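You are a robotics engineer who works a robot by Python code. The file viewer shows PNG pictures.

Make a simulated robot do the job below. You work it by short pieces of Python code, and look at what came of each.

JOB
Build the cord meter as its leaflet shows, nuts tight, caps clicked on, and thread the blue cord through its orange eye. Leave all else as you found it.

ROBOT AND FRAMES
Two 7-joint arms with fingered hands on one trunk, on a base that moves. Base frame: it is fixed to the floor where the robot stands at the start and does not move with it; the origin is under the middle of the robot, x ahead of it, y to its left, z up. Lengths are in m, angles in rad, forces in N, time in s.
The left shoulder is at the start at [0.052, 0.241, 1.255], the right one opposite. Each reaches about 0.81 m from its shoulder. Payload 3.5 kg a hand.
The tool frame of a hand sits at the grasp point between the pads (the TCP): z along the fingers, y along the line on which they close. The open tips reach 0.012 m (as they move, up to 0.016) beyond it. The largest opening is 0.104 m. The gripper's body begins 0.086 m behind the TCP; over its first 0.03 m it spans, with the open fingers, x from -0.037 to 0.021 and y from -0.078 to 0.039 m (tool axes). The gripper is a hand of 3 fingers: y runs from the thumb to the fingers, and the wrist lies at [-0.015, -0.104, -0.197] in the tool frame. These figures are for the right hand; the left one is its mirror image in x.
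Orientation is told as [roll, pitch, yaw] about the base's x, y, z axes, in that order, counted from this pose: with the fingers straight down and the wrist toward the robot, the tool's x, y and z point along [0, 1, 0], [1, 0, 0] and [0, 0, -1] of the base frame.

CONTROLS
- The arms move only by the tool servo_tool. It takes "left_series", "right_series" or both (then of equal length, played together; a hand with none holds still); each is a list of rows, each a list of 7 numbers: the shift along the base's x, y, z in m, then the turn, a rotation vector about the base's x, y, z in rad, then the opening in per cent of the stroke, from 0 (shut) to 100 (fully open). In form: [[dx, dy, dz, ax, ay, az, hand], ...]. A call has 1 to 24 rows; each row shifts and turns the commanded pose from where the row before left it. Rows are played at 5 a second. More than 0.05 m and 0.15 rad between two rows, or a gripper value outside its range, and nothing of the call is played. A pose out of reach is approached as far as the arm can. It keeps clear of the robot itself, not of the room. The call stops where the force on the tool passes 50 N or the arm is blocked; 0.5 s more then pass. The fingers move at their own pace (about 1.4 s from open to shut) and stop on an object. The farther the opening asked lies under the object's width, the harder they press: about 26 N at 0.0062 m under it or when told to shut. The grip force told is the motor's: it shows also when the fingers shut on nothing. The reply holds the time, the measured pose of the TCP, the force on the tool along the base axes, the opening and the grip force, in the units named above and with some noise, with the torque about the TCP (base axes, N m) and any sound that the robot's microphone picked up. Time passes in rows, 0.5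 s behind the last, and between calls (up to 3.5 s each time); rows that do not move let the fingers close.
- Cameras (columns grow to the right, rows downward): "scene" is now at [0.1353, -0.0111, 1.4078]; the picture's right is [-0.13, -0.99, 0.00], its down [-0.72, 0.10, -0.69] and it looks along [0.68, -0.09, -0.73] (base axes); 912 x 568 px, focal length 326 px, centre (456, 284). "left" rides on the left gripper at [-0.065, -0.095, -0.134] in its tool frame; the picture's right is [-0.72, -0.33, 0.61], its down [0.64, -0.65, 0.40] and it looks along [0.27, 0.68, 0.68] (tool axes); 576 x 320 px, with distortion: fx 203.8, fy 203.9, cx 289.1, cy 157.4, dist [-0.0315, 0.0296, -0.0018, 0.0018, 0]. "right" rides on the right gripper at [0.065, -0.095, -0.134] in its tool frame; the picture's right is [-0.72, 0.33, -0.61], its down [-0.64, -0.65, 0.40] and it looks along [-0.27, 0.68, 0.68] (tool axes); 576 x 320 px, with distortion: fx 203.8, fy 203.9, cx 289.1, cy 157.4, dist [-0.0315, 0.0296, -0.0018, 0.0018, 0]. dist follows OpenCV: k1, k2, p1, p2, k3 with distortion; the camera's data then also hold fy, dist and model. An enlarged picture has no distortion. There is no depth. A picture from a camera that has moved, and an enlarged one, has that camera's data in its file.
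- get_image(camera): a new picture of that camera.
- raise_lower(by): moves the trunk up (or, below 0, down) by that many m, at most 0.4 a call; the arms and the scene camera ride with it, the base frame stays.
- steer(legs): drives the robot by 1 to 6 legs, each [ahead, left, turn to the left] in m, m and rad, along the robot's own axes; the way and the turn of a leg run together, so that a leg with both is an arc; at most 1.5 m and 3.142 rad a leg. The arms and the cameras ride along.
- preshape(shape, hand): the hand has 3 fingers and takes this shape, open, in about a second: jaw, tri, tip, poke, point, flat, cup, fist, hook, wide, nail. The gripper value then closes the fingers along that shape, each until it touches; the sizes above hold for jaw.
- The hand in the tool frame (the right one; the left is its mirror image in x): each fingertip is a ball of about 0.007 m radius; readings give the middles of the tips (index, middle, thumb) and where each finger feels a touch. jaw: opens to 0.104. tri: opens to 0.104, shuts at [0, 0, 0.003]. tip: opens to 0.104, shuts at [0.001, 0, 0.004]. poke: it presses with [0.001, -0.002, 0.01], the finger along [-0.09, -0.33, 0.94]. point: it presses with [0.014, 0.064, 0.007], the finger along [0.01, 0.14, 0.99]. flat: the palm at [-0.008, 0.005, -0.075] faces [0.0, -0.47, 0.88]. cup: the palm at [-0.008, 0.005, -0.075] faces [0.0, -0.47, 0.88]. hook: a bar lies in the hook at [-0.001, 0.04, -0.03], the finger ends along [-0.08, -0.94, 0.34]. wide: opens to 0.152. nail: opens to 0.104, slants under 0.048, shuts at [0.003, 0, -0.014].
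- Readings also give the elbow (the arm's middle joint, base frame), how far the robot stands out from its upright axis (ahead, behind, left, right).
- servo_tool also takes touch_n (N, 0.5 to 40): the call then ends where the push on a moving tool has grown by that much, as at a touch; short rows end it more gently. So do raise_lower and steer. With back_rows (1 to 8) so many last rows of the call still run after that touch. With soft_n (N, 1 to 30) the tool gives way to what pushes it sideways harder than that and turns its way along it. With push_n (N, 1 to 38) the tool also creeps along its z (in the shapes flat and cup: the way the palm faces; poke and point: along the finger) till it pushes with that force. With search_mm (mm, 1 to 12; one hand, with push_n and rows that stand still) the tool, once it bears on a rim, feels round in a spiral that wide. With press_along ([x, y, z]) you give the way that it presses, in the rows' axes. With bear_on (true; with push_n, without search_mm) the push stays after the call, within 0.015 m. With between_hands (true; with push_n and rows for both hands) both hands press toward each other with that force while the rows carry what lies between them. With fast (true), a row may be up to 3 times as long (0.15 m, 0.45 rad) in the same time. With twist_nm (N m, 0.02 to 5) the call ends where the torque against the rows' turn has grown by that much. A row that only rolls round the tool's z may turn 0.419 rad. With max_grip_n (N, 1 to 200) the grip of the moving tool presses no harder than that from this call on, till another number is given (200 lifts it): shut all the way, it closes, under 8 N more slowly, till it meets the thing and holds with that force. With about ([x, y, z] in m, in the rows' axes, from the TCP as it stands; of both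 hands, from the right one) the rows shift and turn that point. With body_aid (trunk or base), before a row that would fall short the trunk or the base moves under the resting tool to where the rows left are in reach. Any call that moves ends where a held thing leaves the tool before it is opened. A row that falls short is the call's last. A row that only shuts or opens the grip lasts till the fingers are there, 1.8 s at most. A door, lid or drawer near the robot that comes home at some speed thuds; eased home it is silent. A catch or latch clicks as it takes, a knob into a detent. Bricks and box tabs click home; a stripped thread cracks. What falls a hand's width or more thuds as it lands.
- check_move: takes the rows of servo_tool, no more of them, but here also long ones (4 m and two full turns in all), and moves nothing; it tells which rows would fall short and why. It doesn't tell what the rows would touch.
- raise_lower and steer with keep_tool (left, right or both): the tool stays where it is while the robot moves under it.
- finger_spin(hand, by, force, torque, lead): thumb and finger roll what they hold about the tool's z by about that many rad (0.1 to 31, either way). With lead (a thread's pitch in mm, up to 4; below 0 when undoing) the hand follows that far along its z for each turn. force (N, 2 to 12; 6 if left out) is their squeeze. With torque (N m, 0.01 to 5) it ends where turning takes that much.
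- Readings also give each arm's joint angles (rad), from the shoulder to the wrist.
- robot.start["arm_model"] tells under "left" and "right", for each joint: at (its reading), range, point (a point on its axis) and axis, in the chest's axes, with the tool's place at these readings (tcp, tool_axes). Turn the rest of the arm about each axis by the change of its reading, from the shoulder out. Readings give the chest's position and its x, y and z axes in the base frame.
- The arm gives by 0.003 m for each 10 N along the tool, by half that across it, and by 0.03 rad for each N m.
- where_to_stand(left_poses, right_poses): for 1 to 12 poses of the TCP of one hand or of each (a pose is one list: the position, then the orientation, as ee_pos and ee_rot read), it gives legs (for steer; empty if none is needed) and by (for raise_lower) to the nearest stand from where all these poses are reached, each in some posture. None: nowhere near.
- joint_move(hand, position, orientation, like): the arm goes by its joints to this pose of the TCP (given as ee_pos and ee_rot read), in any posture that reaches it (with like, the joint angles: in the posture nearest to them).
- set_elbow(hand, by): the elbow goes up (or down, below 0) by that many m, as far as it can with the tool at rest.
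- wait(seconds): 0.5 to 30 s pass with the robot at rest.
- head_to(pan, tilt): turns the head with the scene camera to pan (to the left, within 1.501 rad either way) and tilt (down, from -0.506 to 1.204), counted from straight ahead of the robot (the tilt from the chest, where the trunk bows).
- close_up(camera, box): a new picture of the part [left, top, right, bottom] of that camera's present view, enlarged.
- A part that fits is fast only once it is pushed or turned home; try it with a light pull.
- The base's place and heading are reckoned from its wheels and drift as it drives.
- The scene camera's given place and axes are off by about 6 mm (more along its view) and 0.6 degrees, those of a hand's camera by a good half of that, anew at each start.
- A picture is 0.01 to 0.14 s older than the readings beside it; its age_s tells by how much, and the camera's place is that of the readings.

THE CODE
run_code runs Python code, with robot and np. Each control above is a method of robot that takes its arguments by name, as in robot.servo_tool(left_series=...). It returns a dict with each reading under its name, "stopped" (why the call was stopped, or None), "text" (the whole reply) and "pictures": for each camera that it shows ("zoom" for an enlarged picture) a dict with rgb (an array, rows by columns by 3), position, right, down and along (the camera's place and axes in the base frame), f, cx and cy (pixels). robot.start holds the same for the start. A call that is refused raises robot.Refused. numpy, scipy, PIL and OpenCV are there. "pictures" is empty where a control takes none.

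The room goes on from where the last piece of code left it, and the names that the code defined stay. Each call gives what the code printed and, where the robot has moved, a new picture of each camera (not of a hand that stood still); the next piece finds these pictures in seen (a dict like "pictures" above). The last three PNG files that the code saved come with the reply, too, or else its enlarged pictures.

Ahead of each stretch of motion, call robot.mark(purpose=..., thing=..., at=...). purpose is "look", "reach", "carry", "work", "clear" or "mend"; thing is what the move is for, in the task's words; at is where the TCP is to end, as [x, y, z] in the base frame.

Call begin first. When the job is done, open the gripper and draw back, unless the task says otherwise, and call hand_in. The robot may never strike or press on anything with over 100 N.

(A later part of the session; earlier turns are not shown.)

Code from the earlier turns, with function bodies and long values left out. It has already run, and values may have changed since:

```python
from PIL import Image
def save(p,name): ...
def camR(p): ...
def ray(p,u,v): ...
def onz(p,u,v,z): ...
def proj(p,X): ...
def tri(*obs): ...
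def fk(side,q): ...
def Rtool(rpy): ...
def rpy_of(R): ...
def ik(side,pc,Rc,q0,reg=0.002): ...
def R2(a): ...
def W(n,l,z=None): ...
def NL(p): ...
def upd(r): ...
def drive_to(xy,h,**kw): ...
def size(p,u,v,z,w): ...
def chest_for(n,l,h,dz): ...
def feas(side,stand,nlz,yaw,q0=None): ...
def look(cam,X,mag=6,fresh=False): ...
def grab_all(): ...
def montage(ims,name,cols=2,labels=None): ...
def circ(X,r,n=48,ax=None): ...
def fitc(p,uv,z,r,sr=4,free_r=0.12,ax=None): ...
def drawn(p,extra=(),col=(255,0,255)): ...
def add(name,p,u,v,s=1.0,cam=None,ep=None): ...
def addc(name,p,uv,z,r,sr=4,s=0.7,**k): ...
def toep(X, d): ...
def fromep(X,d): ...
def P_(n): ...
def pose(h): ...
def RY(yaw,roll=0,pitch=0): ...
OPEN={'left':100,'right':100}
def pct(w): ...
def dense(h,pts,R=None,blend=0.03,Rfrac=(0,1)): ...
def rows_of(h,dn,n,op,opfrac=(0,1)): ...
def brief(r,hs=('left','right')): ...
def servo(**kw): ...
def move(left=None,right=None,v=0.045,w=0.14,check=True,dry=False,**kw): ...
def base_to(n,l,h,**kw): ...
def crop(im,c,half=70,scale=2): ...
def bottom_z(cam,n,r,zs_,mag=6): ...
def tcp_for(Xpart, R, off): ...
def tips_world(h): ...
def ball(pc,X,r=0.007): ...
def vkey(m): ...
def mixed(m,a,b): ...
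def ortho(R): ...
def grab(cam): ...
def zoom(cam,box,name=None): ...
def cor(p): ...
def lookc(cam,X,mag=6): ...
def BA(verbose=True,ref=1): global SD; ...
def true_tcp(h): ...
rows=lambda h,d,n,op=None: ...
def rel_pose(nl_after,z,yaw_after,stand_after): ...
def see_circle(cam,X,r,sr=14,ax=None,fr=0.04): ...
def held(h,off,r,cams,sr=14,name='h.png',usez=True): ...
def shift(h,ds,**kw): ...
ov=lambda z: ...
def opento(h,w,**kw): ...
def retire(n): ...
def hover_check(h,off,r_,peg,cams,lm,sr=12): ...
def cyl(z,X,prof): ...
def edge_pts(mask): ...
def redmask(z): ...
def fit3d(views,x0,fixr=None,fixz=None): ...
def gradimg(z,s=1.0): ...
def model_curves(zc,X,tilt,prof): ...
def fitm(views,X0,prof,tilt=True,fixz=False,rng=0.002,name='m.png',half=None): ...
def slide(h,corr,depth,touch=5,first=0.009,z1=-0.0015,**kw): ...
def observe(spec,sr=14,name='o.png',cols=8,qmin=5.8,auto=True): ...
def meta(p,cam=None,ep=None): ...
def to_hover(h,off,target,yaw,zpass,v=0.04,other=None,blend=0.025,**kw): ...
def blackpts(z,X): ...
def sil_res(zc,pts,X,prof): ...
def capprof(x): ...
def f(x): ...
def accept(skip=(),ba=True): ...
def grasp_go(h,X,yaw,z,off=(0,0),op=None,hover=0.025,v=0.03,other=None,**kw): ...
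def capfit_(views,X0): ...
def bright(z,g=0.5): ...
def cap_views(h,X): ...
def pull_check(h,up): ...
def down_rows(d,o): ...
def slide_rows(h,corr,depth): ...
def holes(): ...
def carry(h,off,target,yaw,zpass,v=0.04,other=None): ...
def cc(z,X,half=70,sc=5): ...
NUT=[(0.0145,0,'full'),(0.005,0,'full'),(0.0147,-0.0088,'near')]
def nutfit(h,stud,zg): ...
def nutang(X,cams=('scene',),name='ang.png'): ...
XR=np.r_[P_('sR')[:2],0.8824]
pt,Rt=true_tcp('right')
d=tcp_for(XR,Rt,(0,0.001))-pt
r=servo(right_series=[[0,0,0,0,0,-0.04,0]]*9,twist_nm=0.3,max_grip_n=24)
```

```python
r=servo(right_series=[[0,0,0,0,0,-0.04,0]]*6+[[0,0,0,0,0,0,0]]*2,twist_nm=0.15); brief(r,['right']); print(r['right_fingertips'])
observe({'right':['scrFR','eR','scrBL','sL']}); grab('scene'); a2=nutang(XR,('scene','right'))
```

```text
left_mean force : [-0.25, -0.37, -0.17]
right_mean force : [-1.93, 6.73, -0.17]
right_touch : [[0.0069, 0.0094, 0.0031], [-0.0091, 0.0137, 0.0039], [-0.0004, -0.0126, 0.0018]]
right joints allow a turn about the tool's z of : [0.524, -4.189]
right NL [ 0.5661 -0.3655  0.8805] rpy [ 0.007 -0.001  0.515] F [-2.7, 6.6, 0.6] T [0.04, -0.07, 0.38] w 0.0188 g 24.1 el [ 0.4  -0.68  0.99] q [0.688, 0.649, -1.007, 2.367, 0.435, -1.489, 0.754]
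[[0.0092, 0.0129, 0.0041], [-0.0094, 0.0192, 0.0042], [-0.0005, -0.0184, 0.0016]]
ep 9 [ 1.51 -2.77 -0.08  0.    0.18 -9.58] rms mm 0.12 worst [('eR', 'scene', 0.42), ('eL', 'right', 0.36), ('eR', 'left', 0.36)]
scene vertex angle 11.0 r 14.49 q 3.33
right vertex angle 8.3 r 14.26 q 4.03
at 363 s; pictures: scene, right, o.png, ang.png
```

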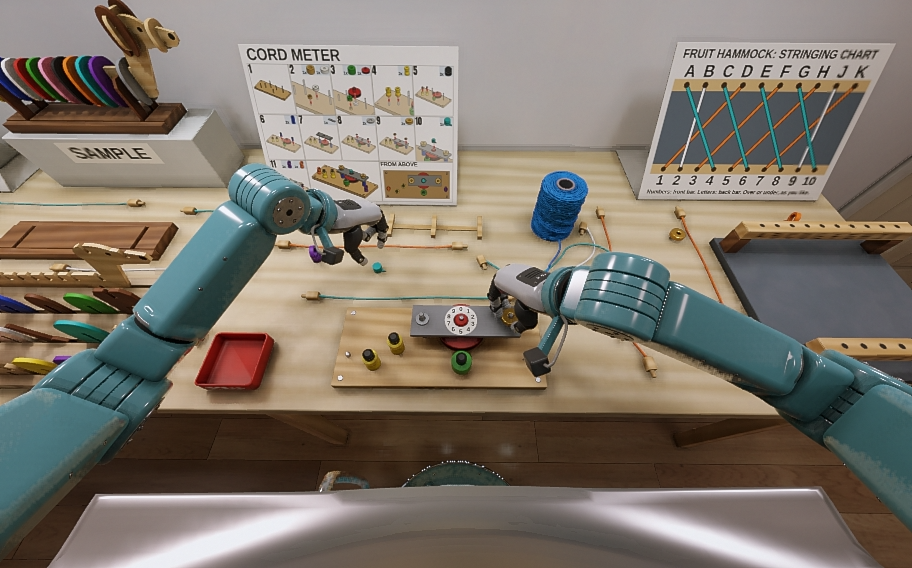

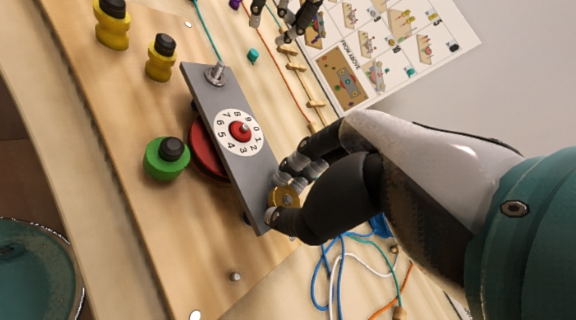

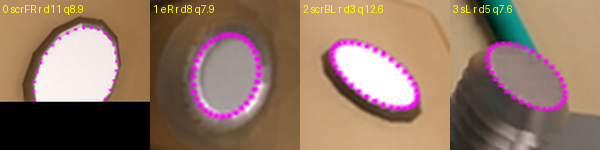

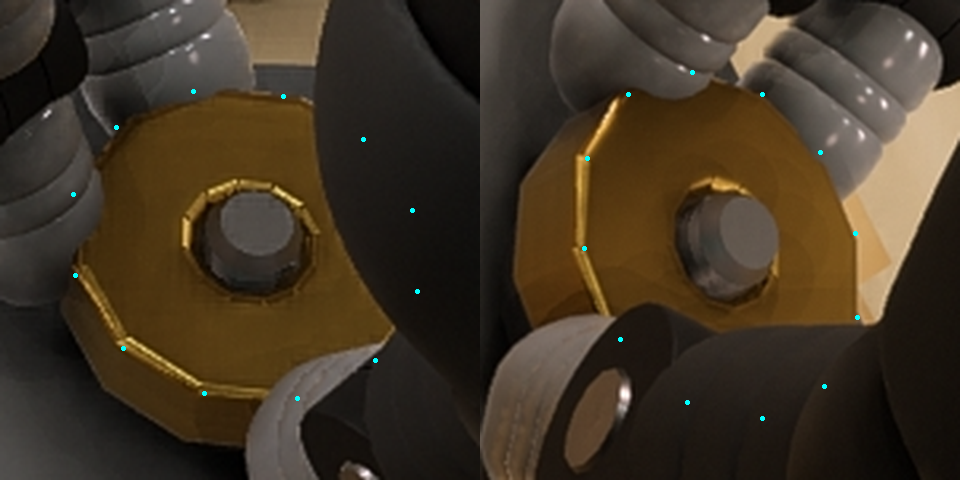

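```python
r=servo(right_series=[[0,0,0,0,0,-0.04,0]]*5+[[0,0,0,0,0,0,0]]*2,twist_nm=0.16); brief(r,['right']); print(r['right_fingertips'])
observe({'right':['eR','scrBL','sL','scrBR']}); grab('scene'); a3=nutang(XR,('scene','right'))
```

```text
left_mean force : [0.01, 0.22, 0.12]
right_mean force : [-1.77, 7.77, -0.06]
right_touch : [[0.0068, 0.0107, 0.0039], [-0.0065, 0.0146, 0.0038], [0.0009, -0.0135, 0.0025]]
right joints allow a turn about the tool's z of : [0.349, -4.363]
right NL [ 0.568  -0.3654  0.8812] rpy [ 0.001 -0.001  0.31 ] F [-1.9, 5.5, -0.1] T [0.08, 0.01, 0.31] w 0.0189 g 23.9 el [ 0.4  -0.67  0.97] q [0.66, 0.569, -1.019, 2.377, 0.286, -1.653, 0.915]
[[0.0096, 0.0133, 0.0046], [-0.0101, 0.0182, 0.0039], [0.0008, -0.0189, 0.0018]]
ep 9 [ 1.53 -2.76 -0.09 -0.    0.18 -9.58] rms mm 0.12 worst [('eR', 'scene', 0.42), ('eL', 'right', 0.36), ('eR', 'left', 0.36)]
scene vertex angle 4.1 r 13.33 q 3.46
right vertex angle 2.0 r 14.75 q 4.25
at 365 s; pictures: scene, right, o.png, ang.png
```

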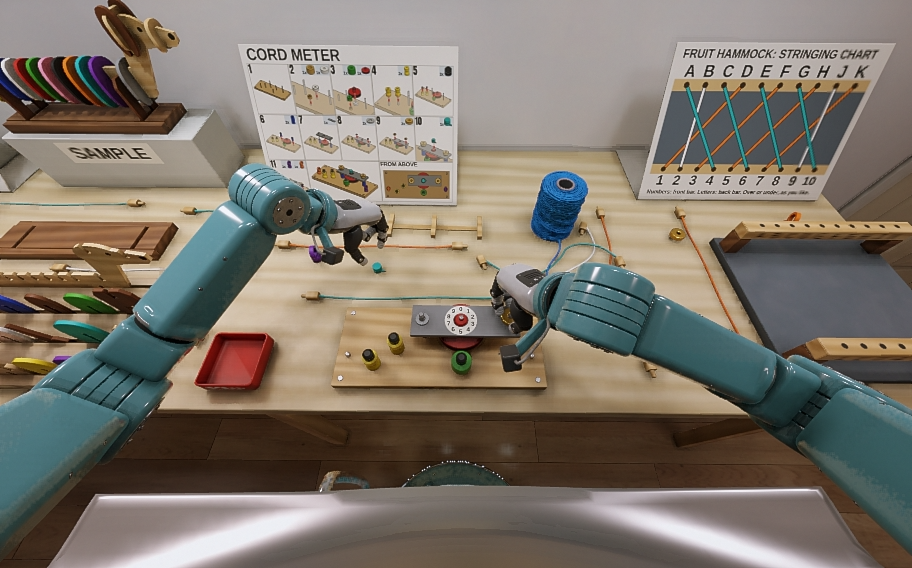

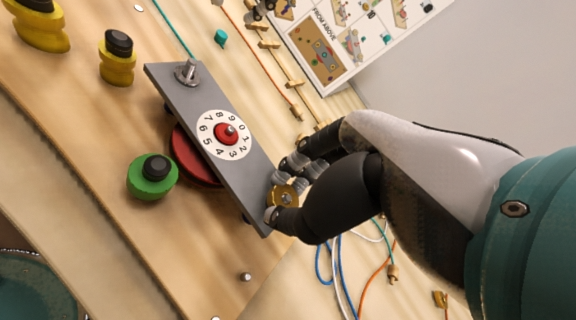

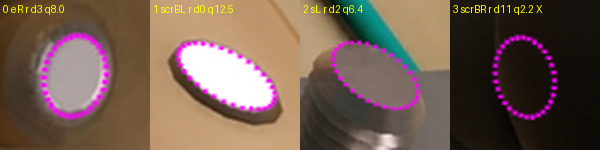

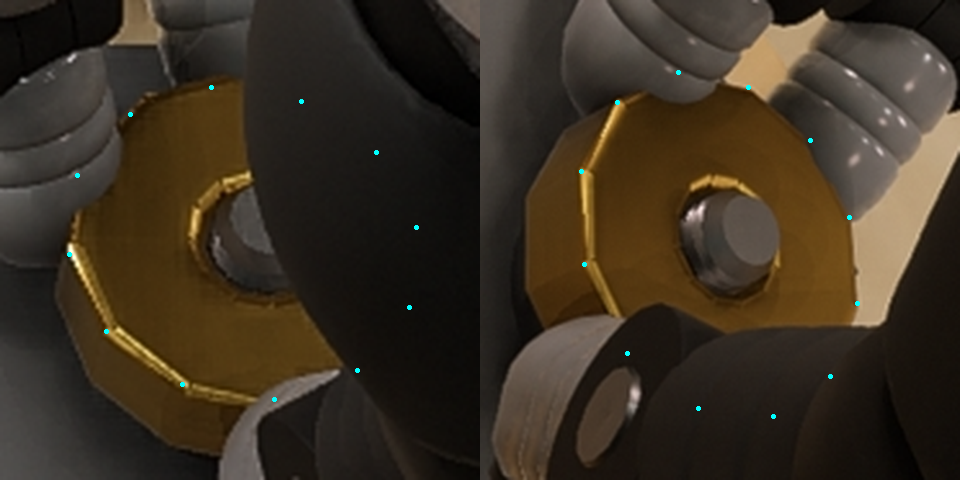

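```python
r=servo(right_series=[[0,0,0,0,0,0,pct(0.034)]])
grab('right'); pt,Rt=true_tcp('right'); print(NL(pt))
Rn=RY(1.33); d=tcp_for(XR,Rn,(0,0.0))-pt; d[2]=0.8815-pt[2]
r=shift('right',[d],R=Rn,w=0.15)
r=servo(right_series=[[0,0,0,0,0,0,0]],max_grip_n=200); brief(r,['right'])
observe({'right':['scrFL','scrFR','eR','scrBL','sL','scrBR']}); grab('scene'); a4=nutang(XR,('scene','right'))
r=servo(right_series=[[0,0,0,0,0,-0.05,0]]*10,twist_nm=0.6); brief(r,['right']); print(r['right_fingertips'])
observe({'right':['scrFL','scrFR','eR','scrBL','sL']}); grab('scene'); a5=nutang(XR,('scene','right'))
```

```text
[ 0.5676 -0.3653  0.8818]
right joints allow a turn about the tool's z of : [1.396, -3.316]
right NL [ 0.5694 -0.3724  0.8823] rpy [-0.004  0.     1.312] F [0.2, -0.7, -0.1] T [-0.03, 0.0, 0.01] w 0.0354 g 0.0 el [ 0.42 -0.72  1.04] q [0.871, 0.784, -1.033, 2.147, 1.148, -1.131, -0.183]
left_mean force : [-0.17, -0.06, 0.17]
right_mean force : [-0.45, 0.15, 0.1]
right_touch : [[0.0072, 0.0171, 0.0043], [-0.0057, 0.0165, 0.0032], [-0.0003, -0.011, 0.0016]]
right joints allow a turn about the tool's z of : [1.396, -3.316]
right NL [ 0.5694 -0.3727  0.8819] rpy [-0.003  0.     1.309] F [-0.4, -1.9, -0.3] T [0.01, 0.03, -0.04] w 0.0233 g 26.1 el [ 0.42 -0.72  1.04] q [0.869, 0.785, -1.033, 2.149, 1.147, -1.131, -0.182]
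drop sL right 2.25
ep 9 [ 1.54 -2.75 -0.08 -0.01  0.18 -9.58] rms mm 0.12 worst [('eR', 'scene', 0.42), ('eL', 'right', 0.36), ('eR', 'left', 0.36)]
scene vertex angle 3.8 r 14.65 q 3.34
right vertex angle 1.8 r 14.56 q 3.32
right_touch : [[0.0067, 0.0163, 0.0041], [-0.0052, 0.0139, 0.0034], [-0.0022, -0.0102, 0.0017]]
right joints allow a turn about the tool's z of : [0.873, -3.84]
right NL [ 0.569  -0.3728  0.8819] rpy [ 0.002 -0.003  0.82 ] F [-0.7, -1.1, -0.6] T [0.03, 0.03, 0.31] w 0.0206 g 25.4 el [ 0.4  -0.71  1.02] q [0.757, 0.757, -1.009, 2.313, 0.695, -1.267, 0.447]
[[0.0091, 0.019, 0.0043], [-0.008, 0.0181, 0.0034], [-0.004, -0.0142, 0.0016]]
ep 9 [ 1.55 -2.74 -0.06 -0.01  0.19 -9.67] rms mm 0.12 worst [('eR', 'scene', 0.42), ('eL', 'right', 0.36), ('eR', 'left', 0.35)]
scene vertex angle 6.1 r 14.55 q 3.53
right vertex angle 2.7 r 14.67 q 4.44
at 373 s; pictures: scene, right, o.png, ang.png
```

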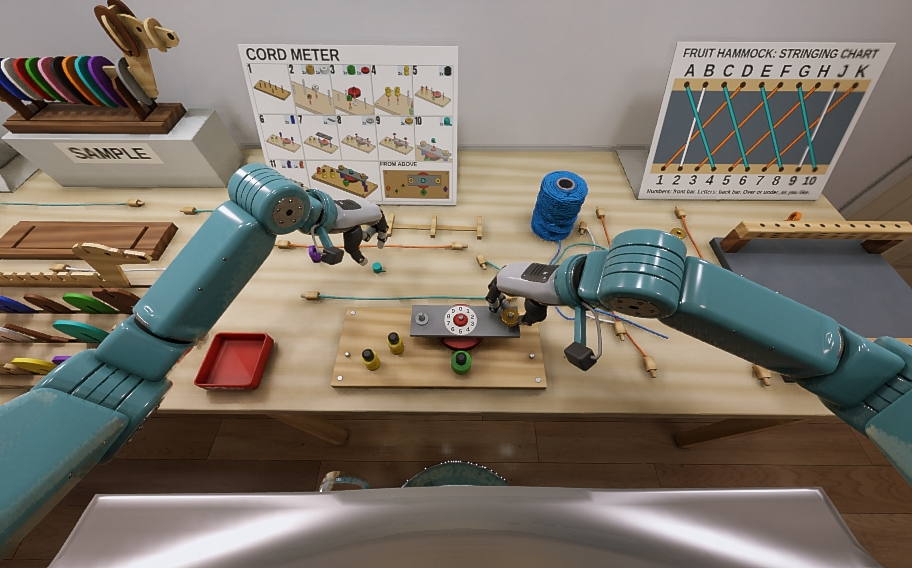

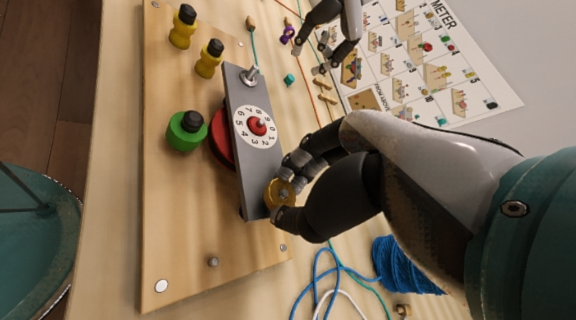

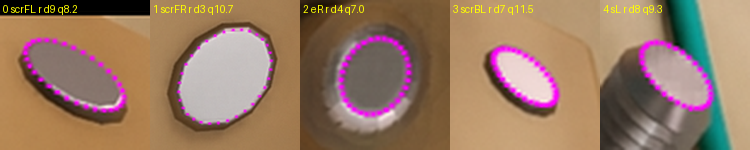

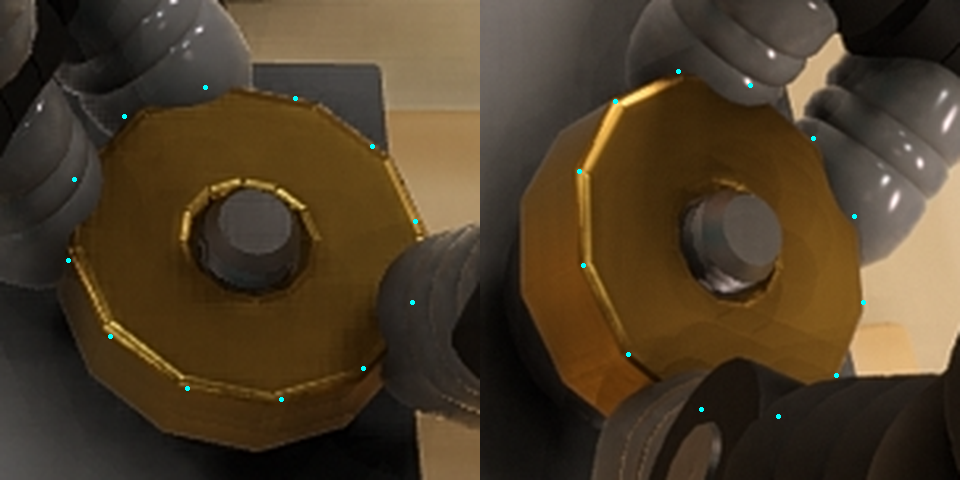

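```python
r=servo(right_series=[[0,0,0,0,0,-0.05,0]]*7,twist_nm=0.22); brief(r,['right']); print(r['right_fingertips'])
observe({'right':['scrFL','scrFR','eR','scrBL','sL']}); grab('scene'); a6=nutang(XR,('scene','right'))
```

```text
right_touch : [[0.0083, 0.0156, 0.0032], [-0.004, 0.0073, 0.0011], [0.0026, -0.0094, 0.0011]]
right joints allow a turn about the tool's z of : [0.524, -4.189]
right NL [ 0.5717 -0.3792  0.8798] rpy [-0.008  0.002  0.459] F [4.7, -14.0, 0.1] T [0.02, 0.0, 0.23] w 0.0188 g 26.4 el [ 0.4  -0.69  0.99] q [0.682, 0.66, -1.0, 2.372, 0.408, -1.522, 0.787]
[[0.0085, 0.02, 0.0032], [-0.0104, 0.0099, 0.0008], [-0.0014, -0.0121, 0.0017]]
ep 9 [ 1.52 -2.75 -0.07 -0.    0.19 -9.68] rms mm 0.12 worst [('eR', 'scene', 0.41), ('eL', 'right', 0.36), ('eR', 'scene', 0.36)]
scene vertex angle 4.0 r 14.53 q 5.27
right vertex angle 1.8 r 14.16 q 5.67
at 376 s; pictures: scene, right, o.png, ang.png
```

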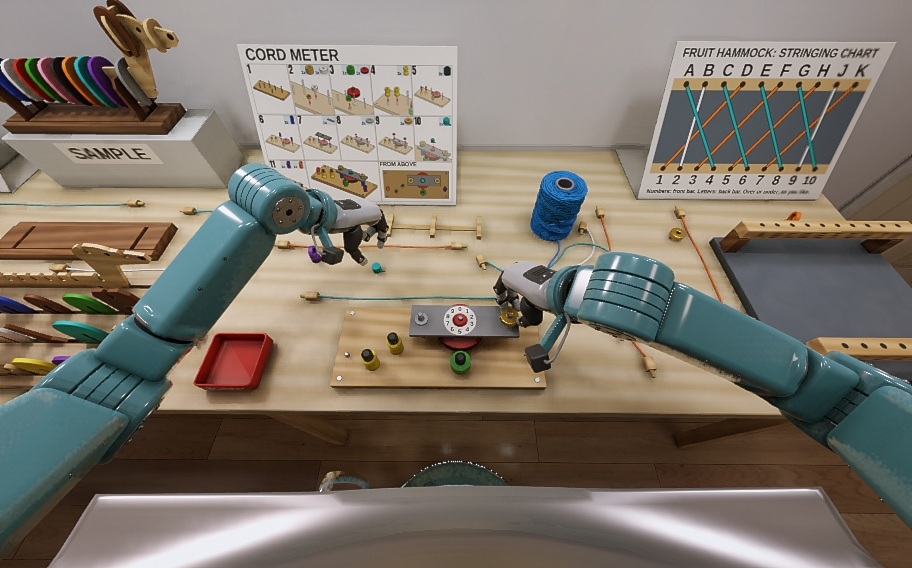

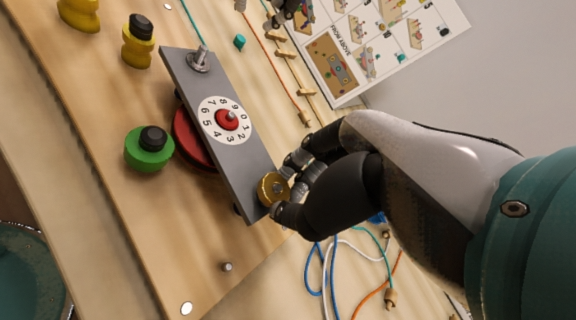

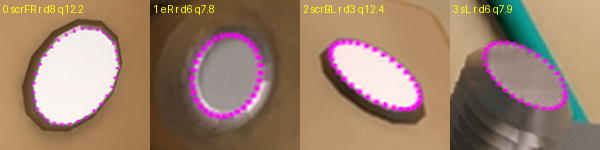

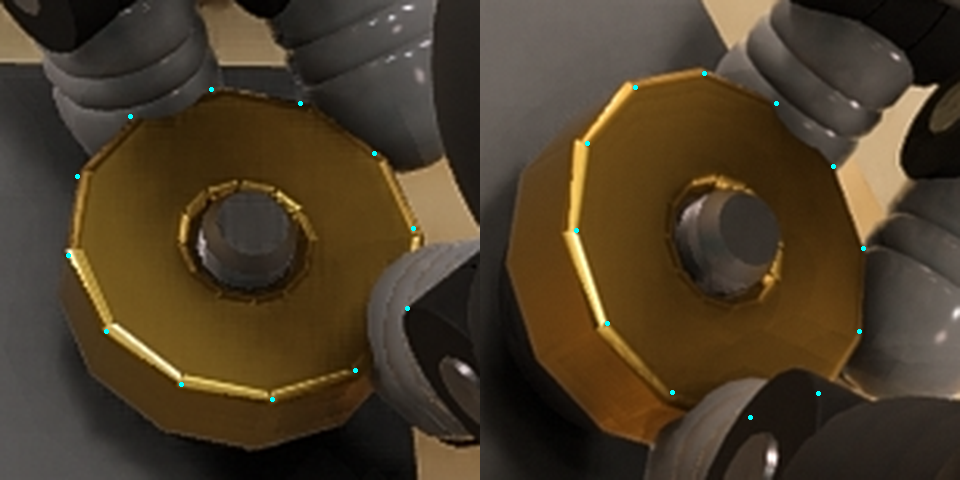

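```python
robot.mark(purpose='clear',thing='brass nut on the right stud',at=list(map(float,XR+[0,0,0.03])))
r=servo(right_series=[[0,0,0,0,0,0,pct(0.045)]],max_grip_n=8); brief(r,['right'])
p=pose('right')[0]; nut1=W(0.7975,-0.7615,0.8137)
robot.mark(purpose='reach',thing='second brass nut',at=list(map(float,nut1)))
r=move(right=dict(pts=[p+[0,0,0.04],nut1+W(-0.03,0.05,0.09),nut1+[0,0,0.035]],R=RY(0.03),op=100,opfrac=(0.3,1),blend=0.04))
r=upd(robot.preshape(shape='tip',hand='right')); OPEN['right']=100
grab('right');grab('scene')
Xn,up=fitm([lookc('right',nut1,4),lookc('scene',nut1,6)],nut1,NUT,tilt=False,fixz=True,rng=0.003)
Xn2,up=fitm([lookc('right',nut1,4)],Xn,NUT,tilt=False,fixz=True,rng=0.002,name='m2.png')
```

```text
left_mean force : [-0.02, 0.27, 0.1]
right_mean force : [1.66, -3.94, 0.04]
right joints allow a turn about the tool's z of : [0.698, -4.189]
right NL [ 0.5731 -0.3809  0.8801] rpy [-0.014  0.002  0.459] F [-1.0, -1.2, 0.6] T [0.01, 0.0, 0.01] w 0.0455 g 0.0 el [ 0.4  -0.69  0.99] q [0.679, 0.675, -0.993, 2.374, 0.415, -1.51, 0.782]
right joints allow a turn about the tool's z of : [1.745, -0.524]
right NL [ 0.7928 -0.7513  0.851 ] rpy [0.008 0.001 0.032] F [-0.4, -0.1, -0.8] T [-0.02, -0.01, -0.01] w 0.0991 g 0.2 el [ 0.41 -0.74  1.06] q [0.876, 0.866, -0.595, 1.103, 1.056, -0.935, -0.07]
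fit NL [ 0.7972 -0.7624  0.8137] axis NL [0. 0. 1.] q 6.06
fit NL [ 0.7974 -0.7622  0.8137] axis NL [0. 0. 1.] q 7.22
at 383 s; pictures: scene, right, m.png, m2.png
```

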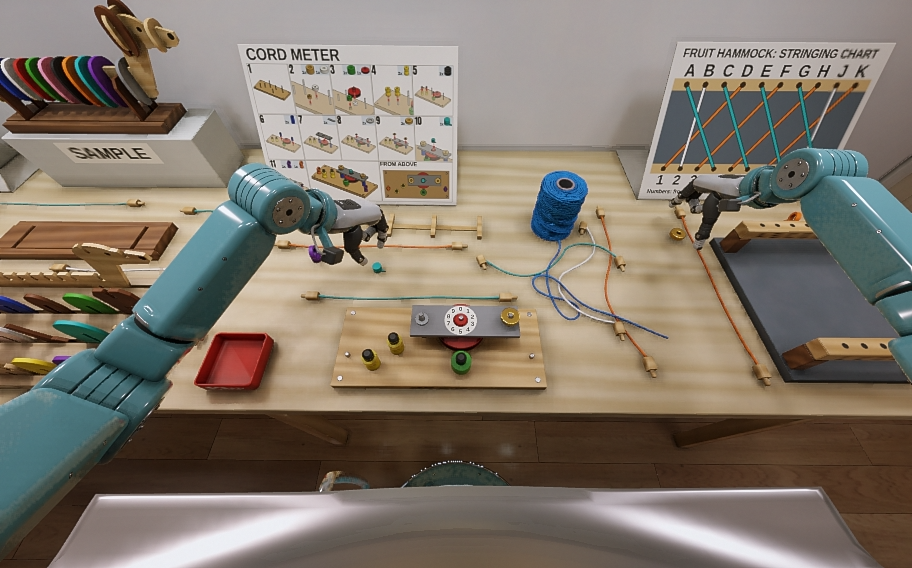

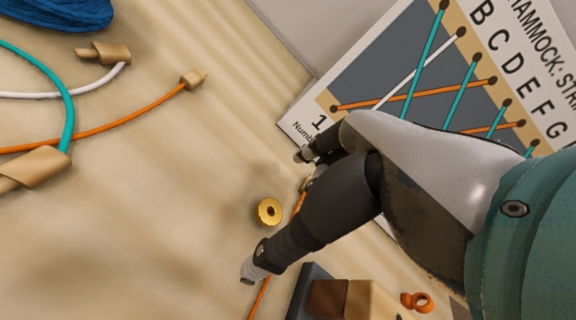

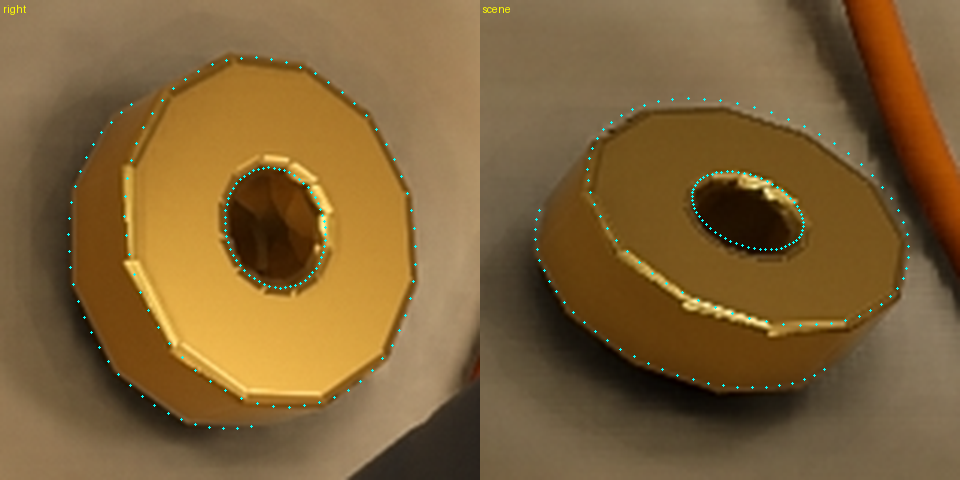

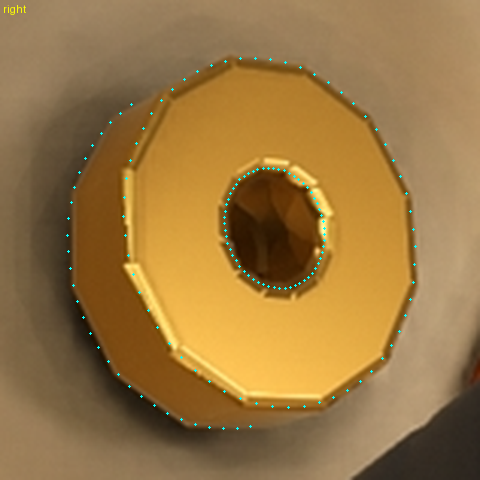

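```python
Xg=0.5*(Xn+Xn2)
r=grasp_go('right',Xg,0.03,0.8139,off=(0,0.0005),op=pct(0.043),hover=0.02,v=0.012)
r=servo(right_series=[[0,0,0,0,0,0,0]],max_grip_n=8); brief(r,['right'])
grab('right');grab('scene')
pt,Rt=true_tcp('right')
Xn,up=fitm([lookc('right',Xg,4)],Xg,NUT,tilt=False,fixz=True,rng=0.002); offN=Rt.T@(Xn-pt); print(offN)
```

```text
right joints allow a turn about the tool's z of : [1.571, -0.349]
right NL [ 0.7972 -0.7622  0.8136] rpy [0.008 0.002 0.03 ] F [-0.4, 0.8, 0.3] T [-0.01, -0.01, -0.03] w 0.0465 g 0.0 el [ 0.42 -0.73  1.05] q [0.883, 0.794, -0.593, 0.927, 1.087, -0.852, -0.206]
left_mean force : [0.14, -0.03, -0.01]
right_mean force : [-0.06, -0.17, 0.04]
right_touch : [[0.002, 0.0139, 0.0035], None, [0.0016, -0.0154, 0.0031]]
right joints allow a turn about the tool's z of : [1.571, -0.349]
right NL [ 0.7971 -0.7624  0.8134] rpy [0.006 0.002 0.03 ] F [0.3, 0.7, 0.0] T [0.04, 0.0, 0.01] w 0.0279 g 3.3 el [ 0.42 -0.73  1.05] q [0.883, 0.796, -0.593, 0.929, 1.087, -0.852, -0.206]
fit NL [ 0.7976 -0.7617  0.8137] axis NL [0. 0. 1.] q 4.71
[ 0.0009  0.0004 -0.0002]
at 386 s; pictures: scene, right, m.png
```

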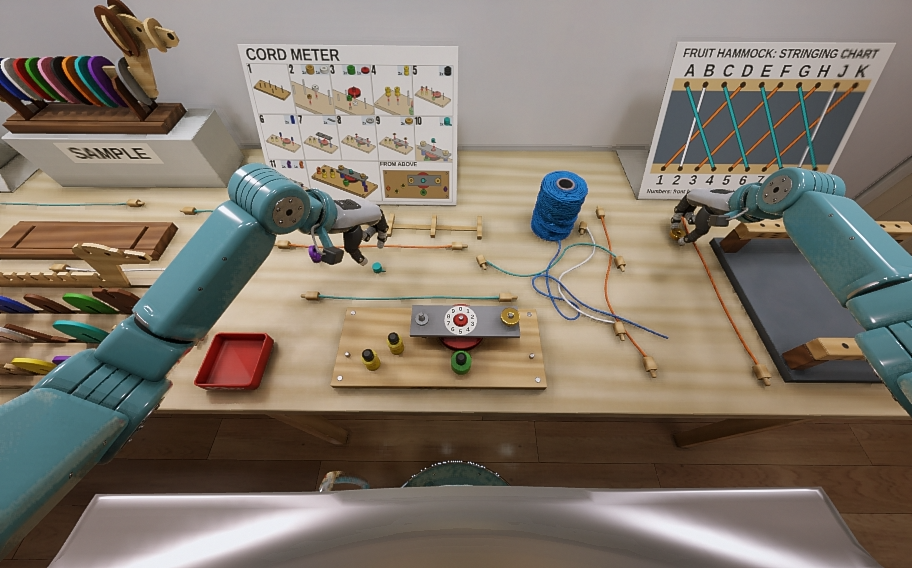

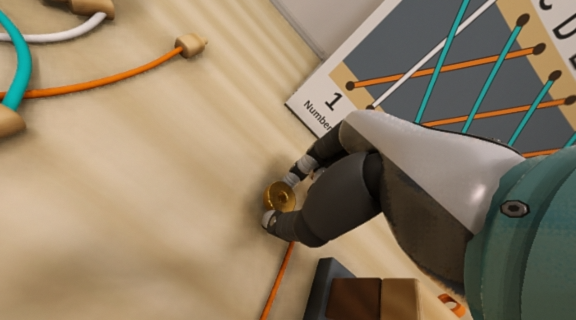

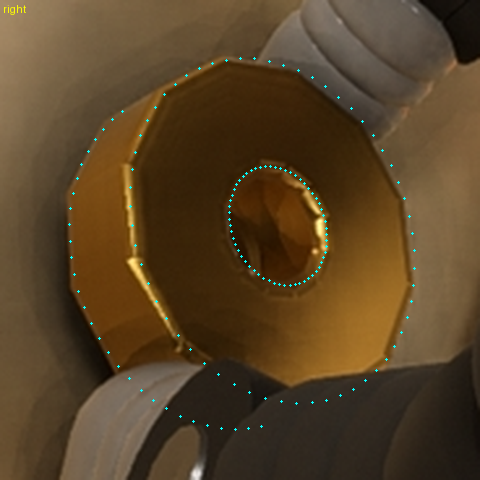

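```python
observe({'left':['teal','scrBL'],'scene':['teal','sL','scrFL','scrFR','eL','eR','scrBL','scrBR']})
teal=P_('teal'); pt,Rt=true_tcp('left'); print(NL(teal),NL(pt))
zt=lookc('scene',teal-[0,0,0.007],6); zl=lookc('left',teal-[0,0,0.007],6)
montage([crop(Image.fromarray(zt['rgb']),(456,284),70,4),Image.fromarray(zl['rgb']).resize((1008,560))],'a.png',2)
```

```text
ep 9 [ 1.5  -2.71 -0.07  0.    0.19 -9.66] rms mm 0.12 worst [('eR', 'scene', 0.41), ('eL', 'right', 0.37), ('eR', 'left', 0.35)]
[ 0.7185 -0.1287  0.815 ] [ 0.7183 -0.1289  0.86  ]
at 386 s; pictures: o.png
```

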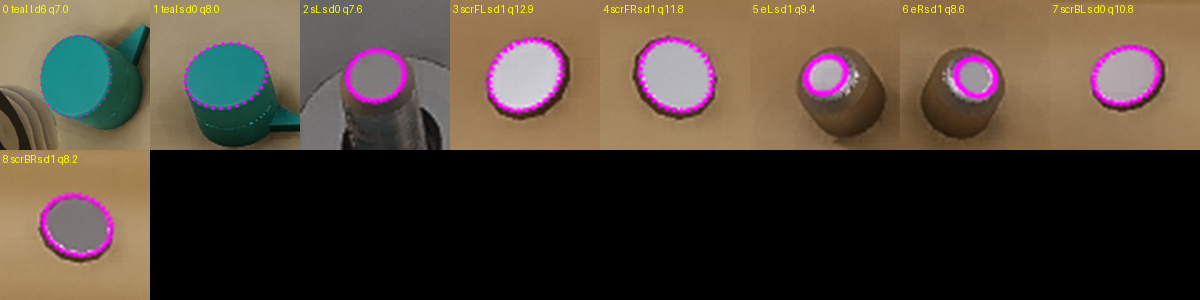

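```python
montage([crop(Image.fromarray(zt['rgb']),(456,284),70,4),Image.fromarray(zl['rgb']).resize((1008,560))],'t1.png',2)
```

```text
at 386 s; pictures: none, as the robot has not moved
```

View /tmp/t1.png

```text
The path /tmp/t1.png does not exist. Please provide a valid path.
```

```python
import os
print(os.getcwd(), os.path.exists('t1.png'), os.path.getsize('t1.png'), Image.open('t1.png').size)
save(zl,'t2.png'); crop(Image.fromarray(zt['rgb']),(456,284),70,4).save('t3.png')
```

```text
/workdir/runs/start0 True 530867 (2016, 560)
at 386 s; pictures: t2.png, t3.png
```

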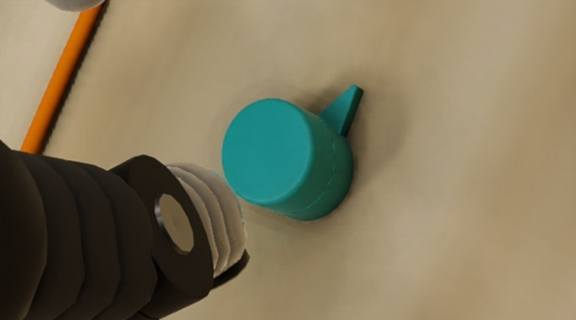

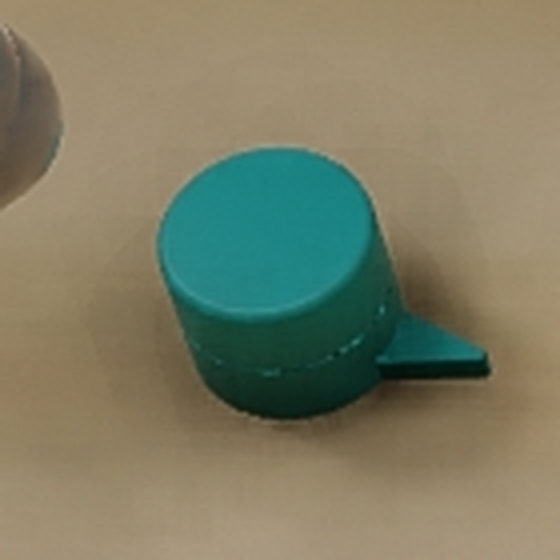

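```python
tip_=onz(cor(zl),357,87,0.803); dn=NL(tip_-teal); print(dn,np.arctan2(dn[1],dn[0]))
robot.mark(purpose='reach',thing='teal pointer cap',at=list(map(float,teal)))
r=grasp_go('left',teal,-0.6,0.8142,off=(0.0,-0.001),hover=0.02,v=0.015)
r=servo(left_series=[[0,0,0,0,0,0,0]],max_grip_n=9); brief(r)
grab('left');grab('scene')
TEAL=[(0.0083,0,'full'),(0.009,-0.0145,'near')]
pt,Rt=true_tcp('left')
Xt,up=fitm([lookc('left',teal,5),lookc('scene',teal,6)],teal,TEAL,tilt=True,rng=0.002); offT=Rt.T@(Xt-pt); print(offT)
```

```text
[-0.0045 -0.0161 -0.012 ] -1.84432168601694
right_touch : [[0.0022, 0.0143, 0.0043], None, [0.0015, -0.016, 0.0032]]
left joints allow a turn about the tool's z of : [1.745, -2.967]
left NL [ 0.7191 -0.1289  0.8145] rpy [ 0.005  0.003 -0.604] F [-0.3, -0.1, 0.0] T [0.01, -0.02, 0.01] w 0.0282 g 0.0 el [0.4  0.09 0.97] q [0.618, 0.497, -0.614, 1.702, 0.665, -1.171, 0.023]
left_mean force : [0.04, 0.14, 0.06]
left_touch : [[0.0005, 0.0081, 0.0046], None, [-0.0005, -0.0089, 0.0031]]
right_mean force : [-0.14, -0.12, -0.28]
right_touch : [[0.0027, 0.0141, 0.0039], None, [0.0009, -0.0166, 0.004]]
left joints allow a turn about the tool's z of : [1.745, -2.967]
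left NL [ 0.7198 -0.1292  0.8145] rpy [ 0.005  0.003 -0.602] F [0.1, -0.4, -0.7] T [0.0, 0.0, 0.0] w 0.0167 g 9.2 el [0.4  0.09 0.97] q [0.62, 0.497, -0.614, 1.703, 0.665, -1.171, 0.024]
right NL [ 0.7972 -0.7623  0.8135] rpy [0.006 0.002 0.03 ] F [0.1, -0.1, -0.2] T [0.02, 0.02, -0.01] w 0.028 g 3.4 el [ 0.42 -0.73  1.05] q [0.883, 0.796, -0.593, 0.929, 1.087, -0.852, -0.206]
fit NL [ 0.717  -0.1298  0.8188] axis NL [-0.0077 -0.0492  0.9988] q 4.26
[-0.0021 -0.0019 -0.0039]
at 389 s; pictures: scene, left, m.png
```

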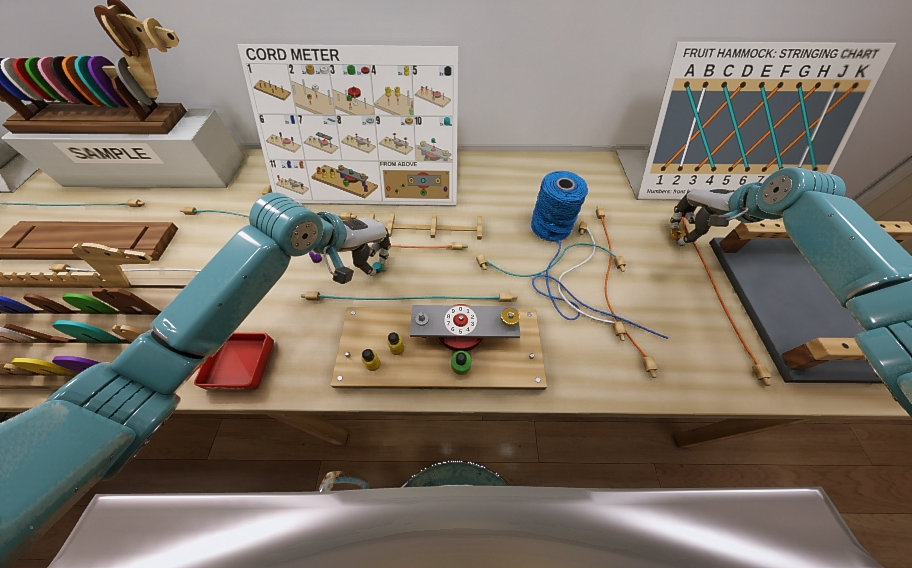

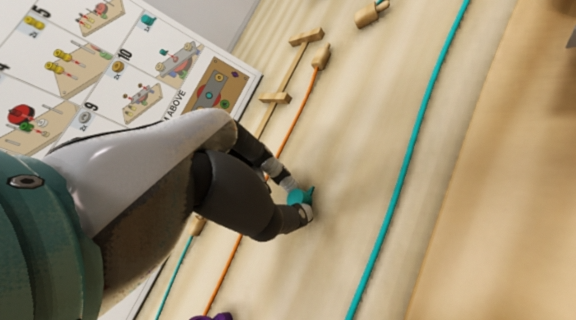

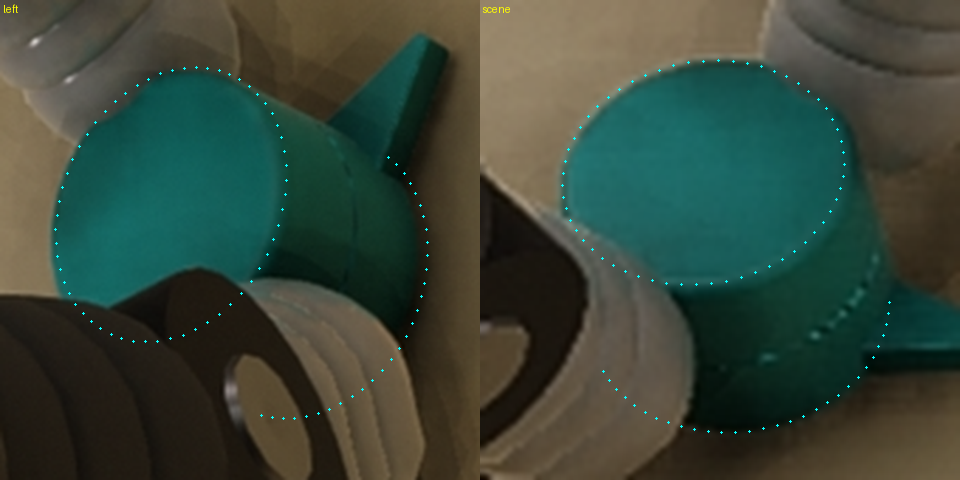

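```python
r=servo(right_series=[[0,0,0,0,0,0,0]],max_grip_n=9); brief(r,['right']); print(r['right_fingertips'])
```

```text
left_mean force : [0.34, 0.12, -0.16]
left_touch : [[-0.0003, 0.0089, 0.0033], None, [-0.0001, -0.0092, 0.0033]]
right_mean force : [0.01, -0.11, -0.26]
right_touch : [[0.0019, 0.0135, 0.0035], None, [0.0024, -0.0162, 0.0038]]
right joints allow a turn about the tool's z of : [1.571, -0.349]
right NL [ 0.7972 -0.7623  0.8136] rpy [0.006 0.002 0.03 ] F [-0.2, 0.2, -0.8] T [0.02, 0.0, -0.03] w 0.0264 g 4.0 el [ 0.42 -0.73  1.05] q [0.883, 0.796, -0.593, 0.929, 1.087, -0.852, -0.206]
[[-0.0005, 0.0191, 0.0037], [-0.0076, -0.0029, -0.0548], [0.0015, -0.0223, 0.0034]]
at 389 s; pictures: scene
```

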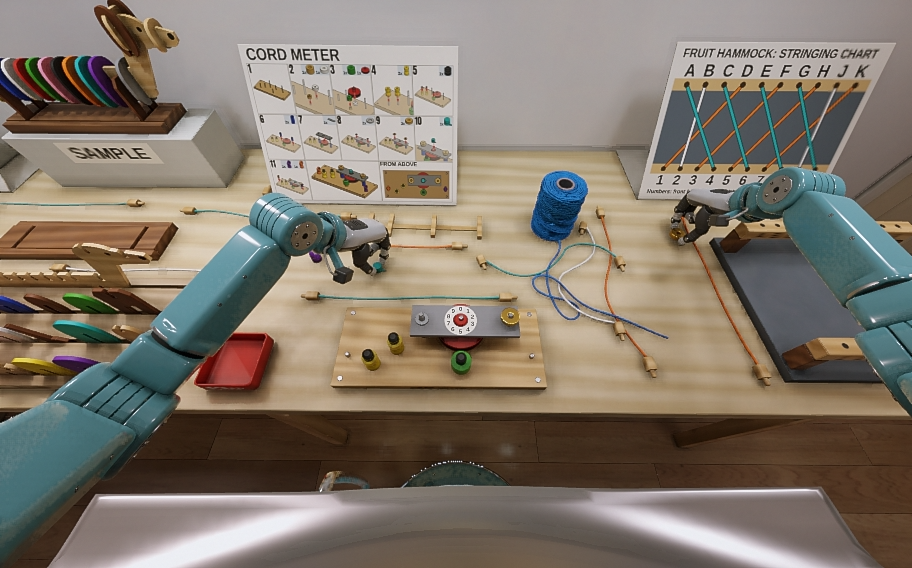

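```python
retire('teal')
grab('right'); pt,Rt=true_tcp('right')
Xn,up=fitm([lookc('right',Xg,4)],Xg,NUT,tilt=False,fixz=True,rng=0.002); offN=Rt.T@(Xn-pt); print(offN)
tg=P_('sL')+[0,0,0.018]
robot.mark(purpose='carry',thing='second brass nut onto the left stud',at=list(map(float,tg)))
pl=pose('left')[0]
r=carry('right',offN,tg,1.1,0.93,other=dict(pts=[pl+[0,0,0.06],W(0.68,-0.04,0.905)],R=RY(-0.45),blend=0.03))
observe({'right':['scrFL','scrFR','eR','scrBR','eL','scrBL'],'scene':['scrFL','scrFR','eL','eR','scrBL']})
pt,Rt=true_tcp('right'); X0=pt+Rt@offN
Xw,up=fitm([lookc('right',X0,4),lookc('scene',X0,6)],X0,NUT,tilt=True)
print('off',Rt.T@(Xw-pt),'err',NL(P_('sL')-(Xw-0.013*up)))
```

```text
fit NL [ 0.7978 -0.7613  0.8137] axis NL [0. 0. 1.] q 4.66
[ 0.0014  0.0005 -0.    ]
left_touch : [[-0.0005, 0.0076, 0.0035], None, [-0.0016, -0.0087, 0.0026]]
right_touch : [[0.0018, 0.0133, 0.0034], None, [0.0021, -0.015, 0.0029]]
left joints allow a turn about the tool's z of : [3.316, -1.047]
right joints allow a turn about the tool's z of : [1.047, -3.316]
left NL [ 0.6802 -0.0409  0.9064] rpy [-0.005 -0.003 -0.448] F [-0.4, 0.8, 0.2] T [0.0, 0.03, 0.05] w 0.0139 g 8.9 el [0.37 0.16 1.  ] q [0.531, 0.761, -0.37, 2.046, 0.819, -1.37, 0.195]
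right NL [ 0.5743 -0.2308  0.9024] rpy [ 0.002 -0.004  1.101] F [0.1, 1.1, -1.2] T [0.01, -0.03, 0.01] w 0.0242 g 3.8 el [ 0.48 -0.58  1.  ] q [0.923, 0.29, -1.11, 2.028, 0.744, -1.381, 0.281]
ep 9 [ 1.5  -2.71 -0.08 -0.01  0.18 -9.66] rms mm 0.12 worst [('eR', 'scene', 0.42), ('eL', 'right', 0.36), ('eR', 'left', 0.36)]
fit NL [ 0.5722 -0.2298  0.9038] axis NL [ 0.0271 -0.0015  0.9996] q 5.26
off [ 0.0017  0.0001 -0.0004] err [ 0.0006  0.0011 -0.0053]
at 394 s; pictures: scene, right, left, o.png, m.png
```

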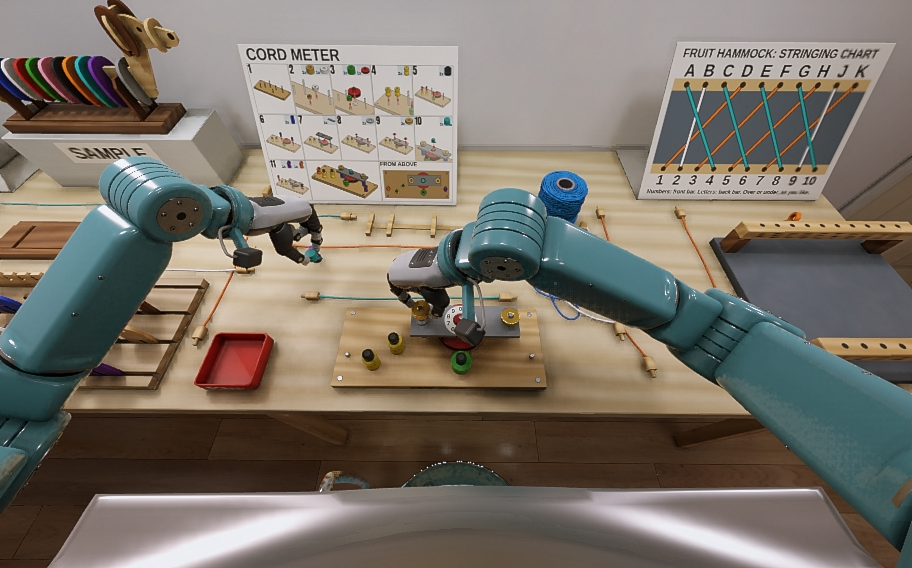

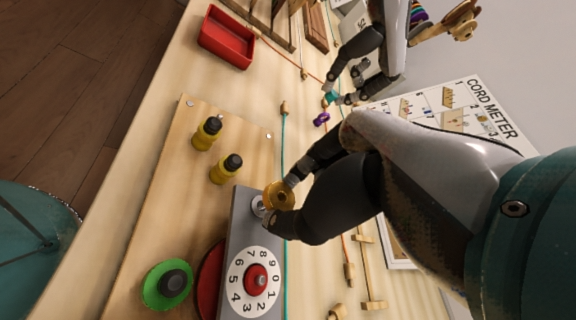

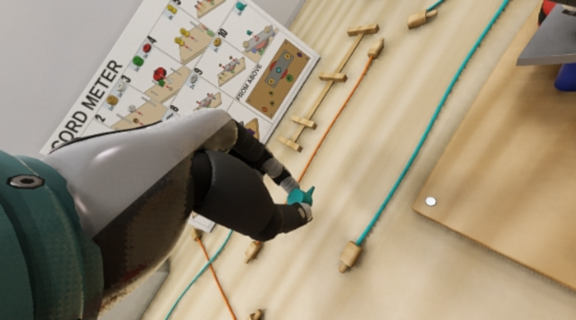

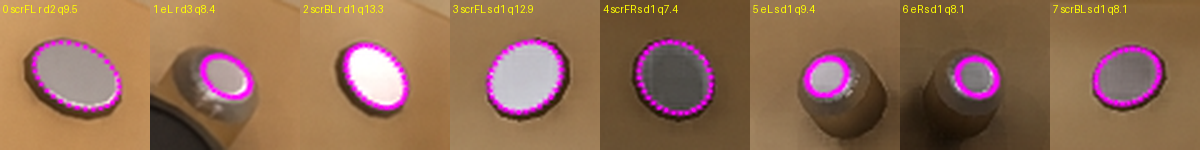

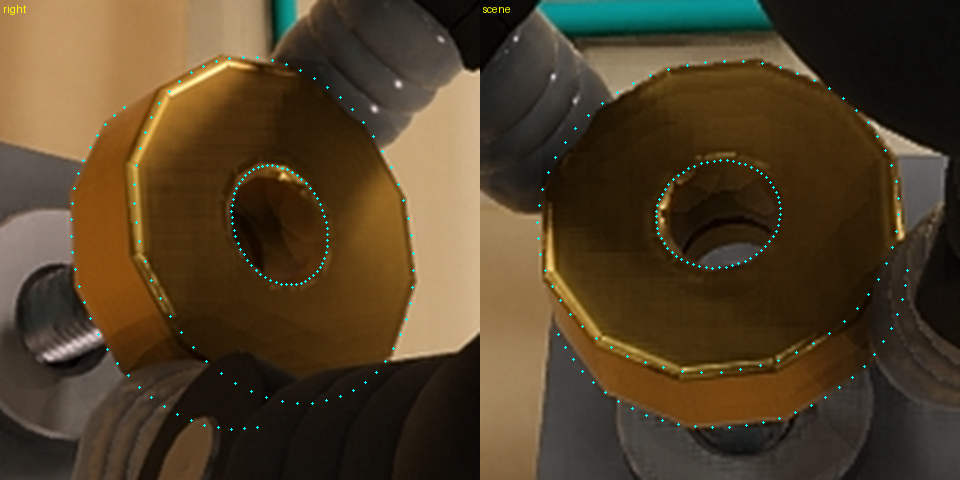

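```python
offN=Rt.T@(Xw-pt)
r=slide('right',W(0.0005,0.0011),0.019,touch=3,first=0.009)
observe({'right':['scrFL','eL','scrBL']})
grab('scene')
pt,Rt=true_tcp('right'); X0=pt+Rt@offN
Xw,up=fitm([lookc('right',X0,4),lookc('scene',X0,6)],X0,NUT,tilt=True)
print('tcp',NL(pt),'off',Rt.T@(Xw-pt),'err',NL(P_('sL')-(Xw-0.013*up)),'stud in tool',Rt.T@(P_('sL')-pt))
```

```text
STOPPED: stopped in row 6 (right hand): the force on the tool changed by as much as was asked; the commanded pose now lies on the row's line, as far along as the tool got
left_touch : [[-0.0005, 0.0083, 0.0042], None, [-0.0009, -0.0086, 0.0029]]
right_touch : [[0.0006, 0.0148, 0.004], None, [0.0016, -0.0144, 0.0031]]
right joints allow a turn about the tool's z of : [1.222, -3.316]
stopped in row 6 (right hand) : the force on the tool changed by as much as was asked; the commanded pose now lies on the row's line, as far along as the tool got
right NL [ 0.574  -0.2288  0.885 ] rpy [ 0.002 -0.006  1.101] F [1.0, -0.7, 0.3] T [0.02, 0.02, 0.02] w 0.0256 g 6.4 el [ 0.47 -0.58  0.99] q [0.894, 0.295, -1.129, 2.002, 0.714, -1.337, 0.262]
went down 0.0174 of 0.019
ep 9 [ 1.5  -2.71 -0.08 -0.01  0.18 -9.65] rms mm 0.12 worst [('eR', 'scene', 0.42), ('eR', 'left', 0.35), ('eL', 'right', 0.35)]
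fit NL [ 0.5729 -0.2283  0.8864] axis NL [0.0252 0.0118 0.9996] q 4.62
tcp [ 0.5743 -0.2288  0.8857] off [ 0.0015 -0.0002 -0.0007] err [-0.0002 -0.0002  0.0122] stud in tool [ 0.0018 -0.0008  0.0001]
at 396 s; pictures: scene, right, o.png, m.png
```

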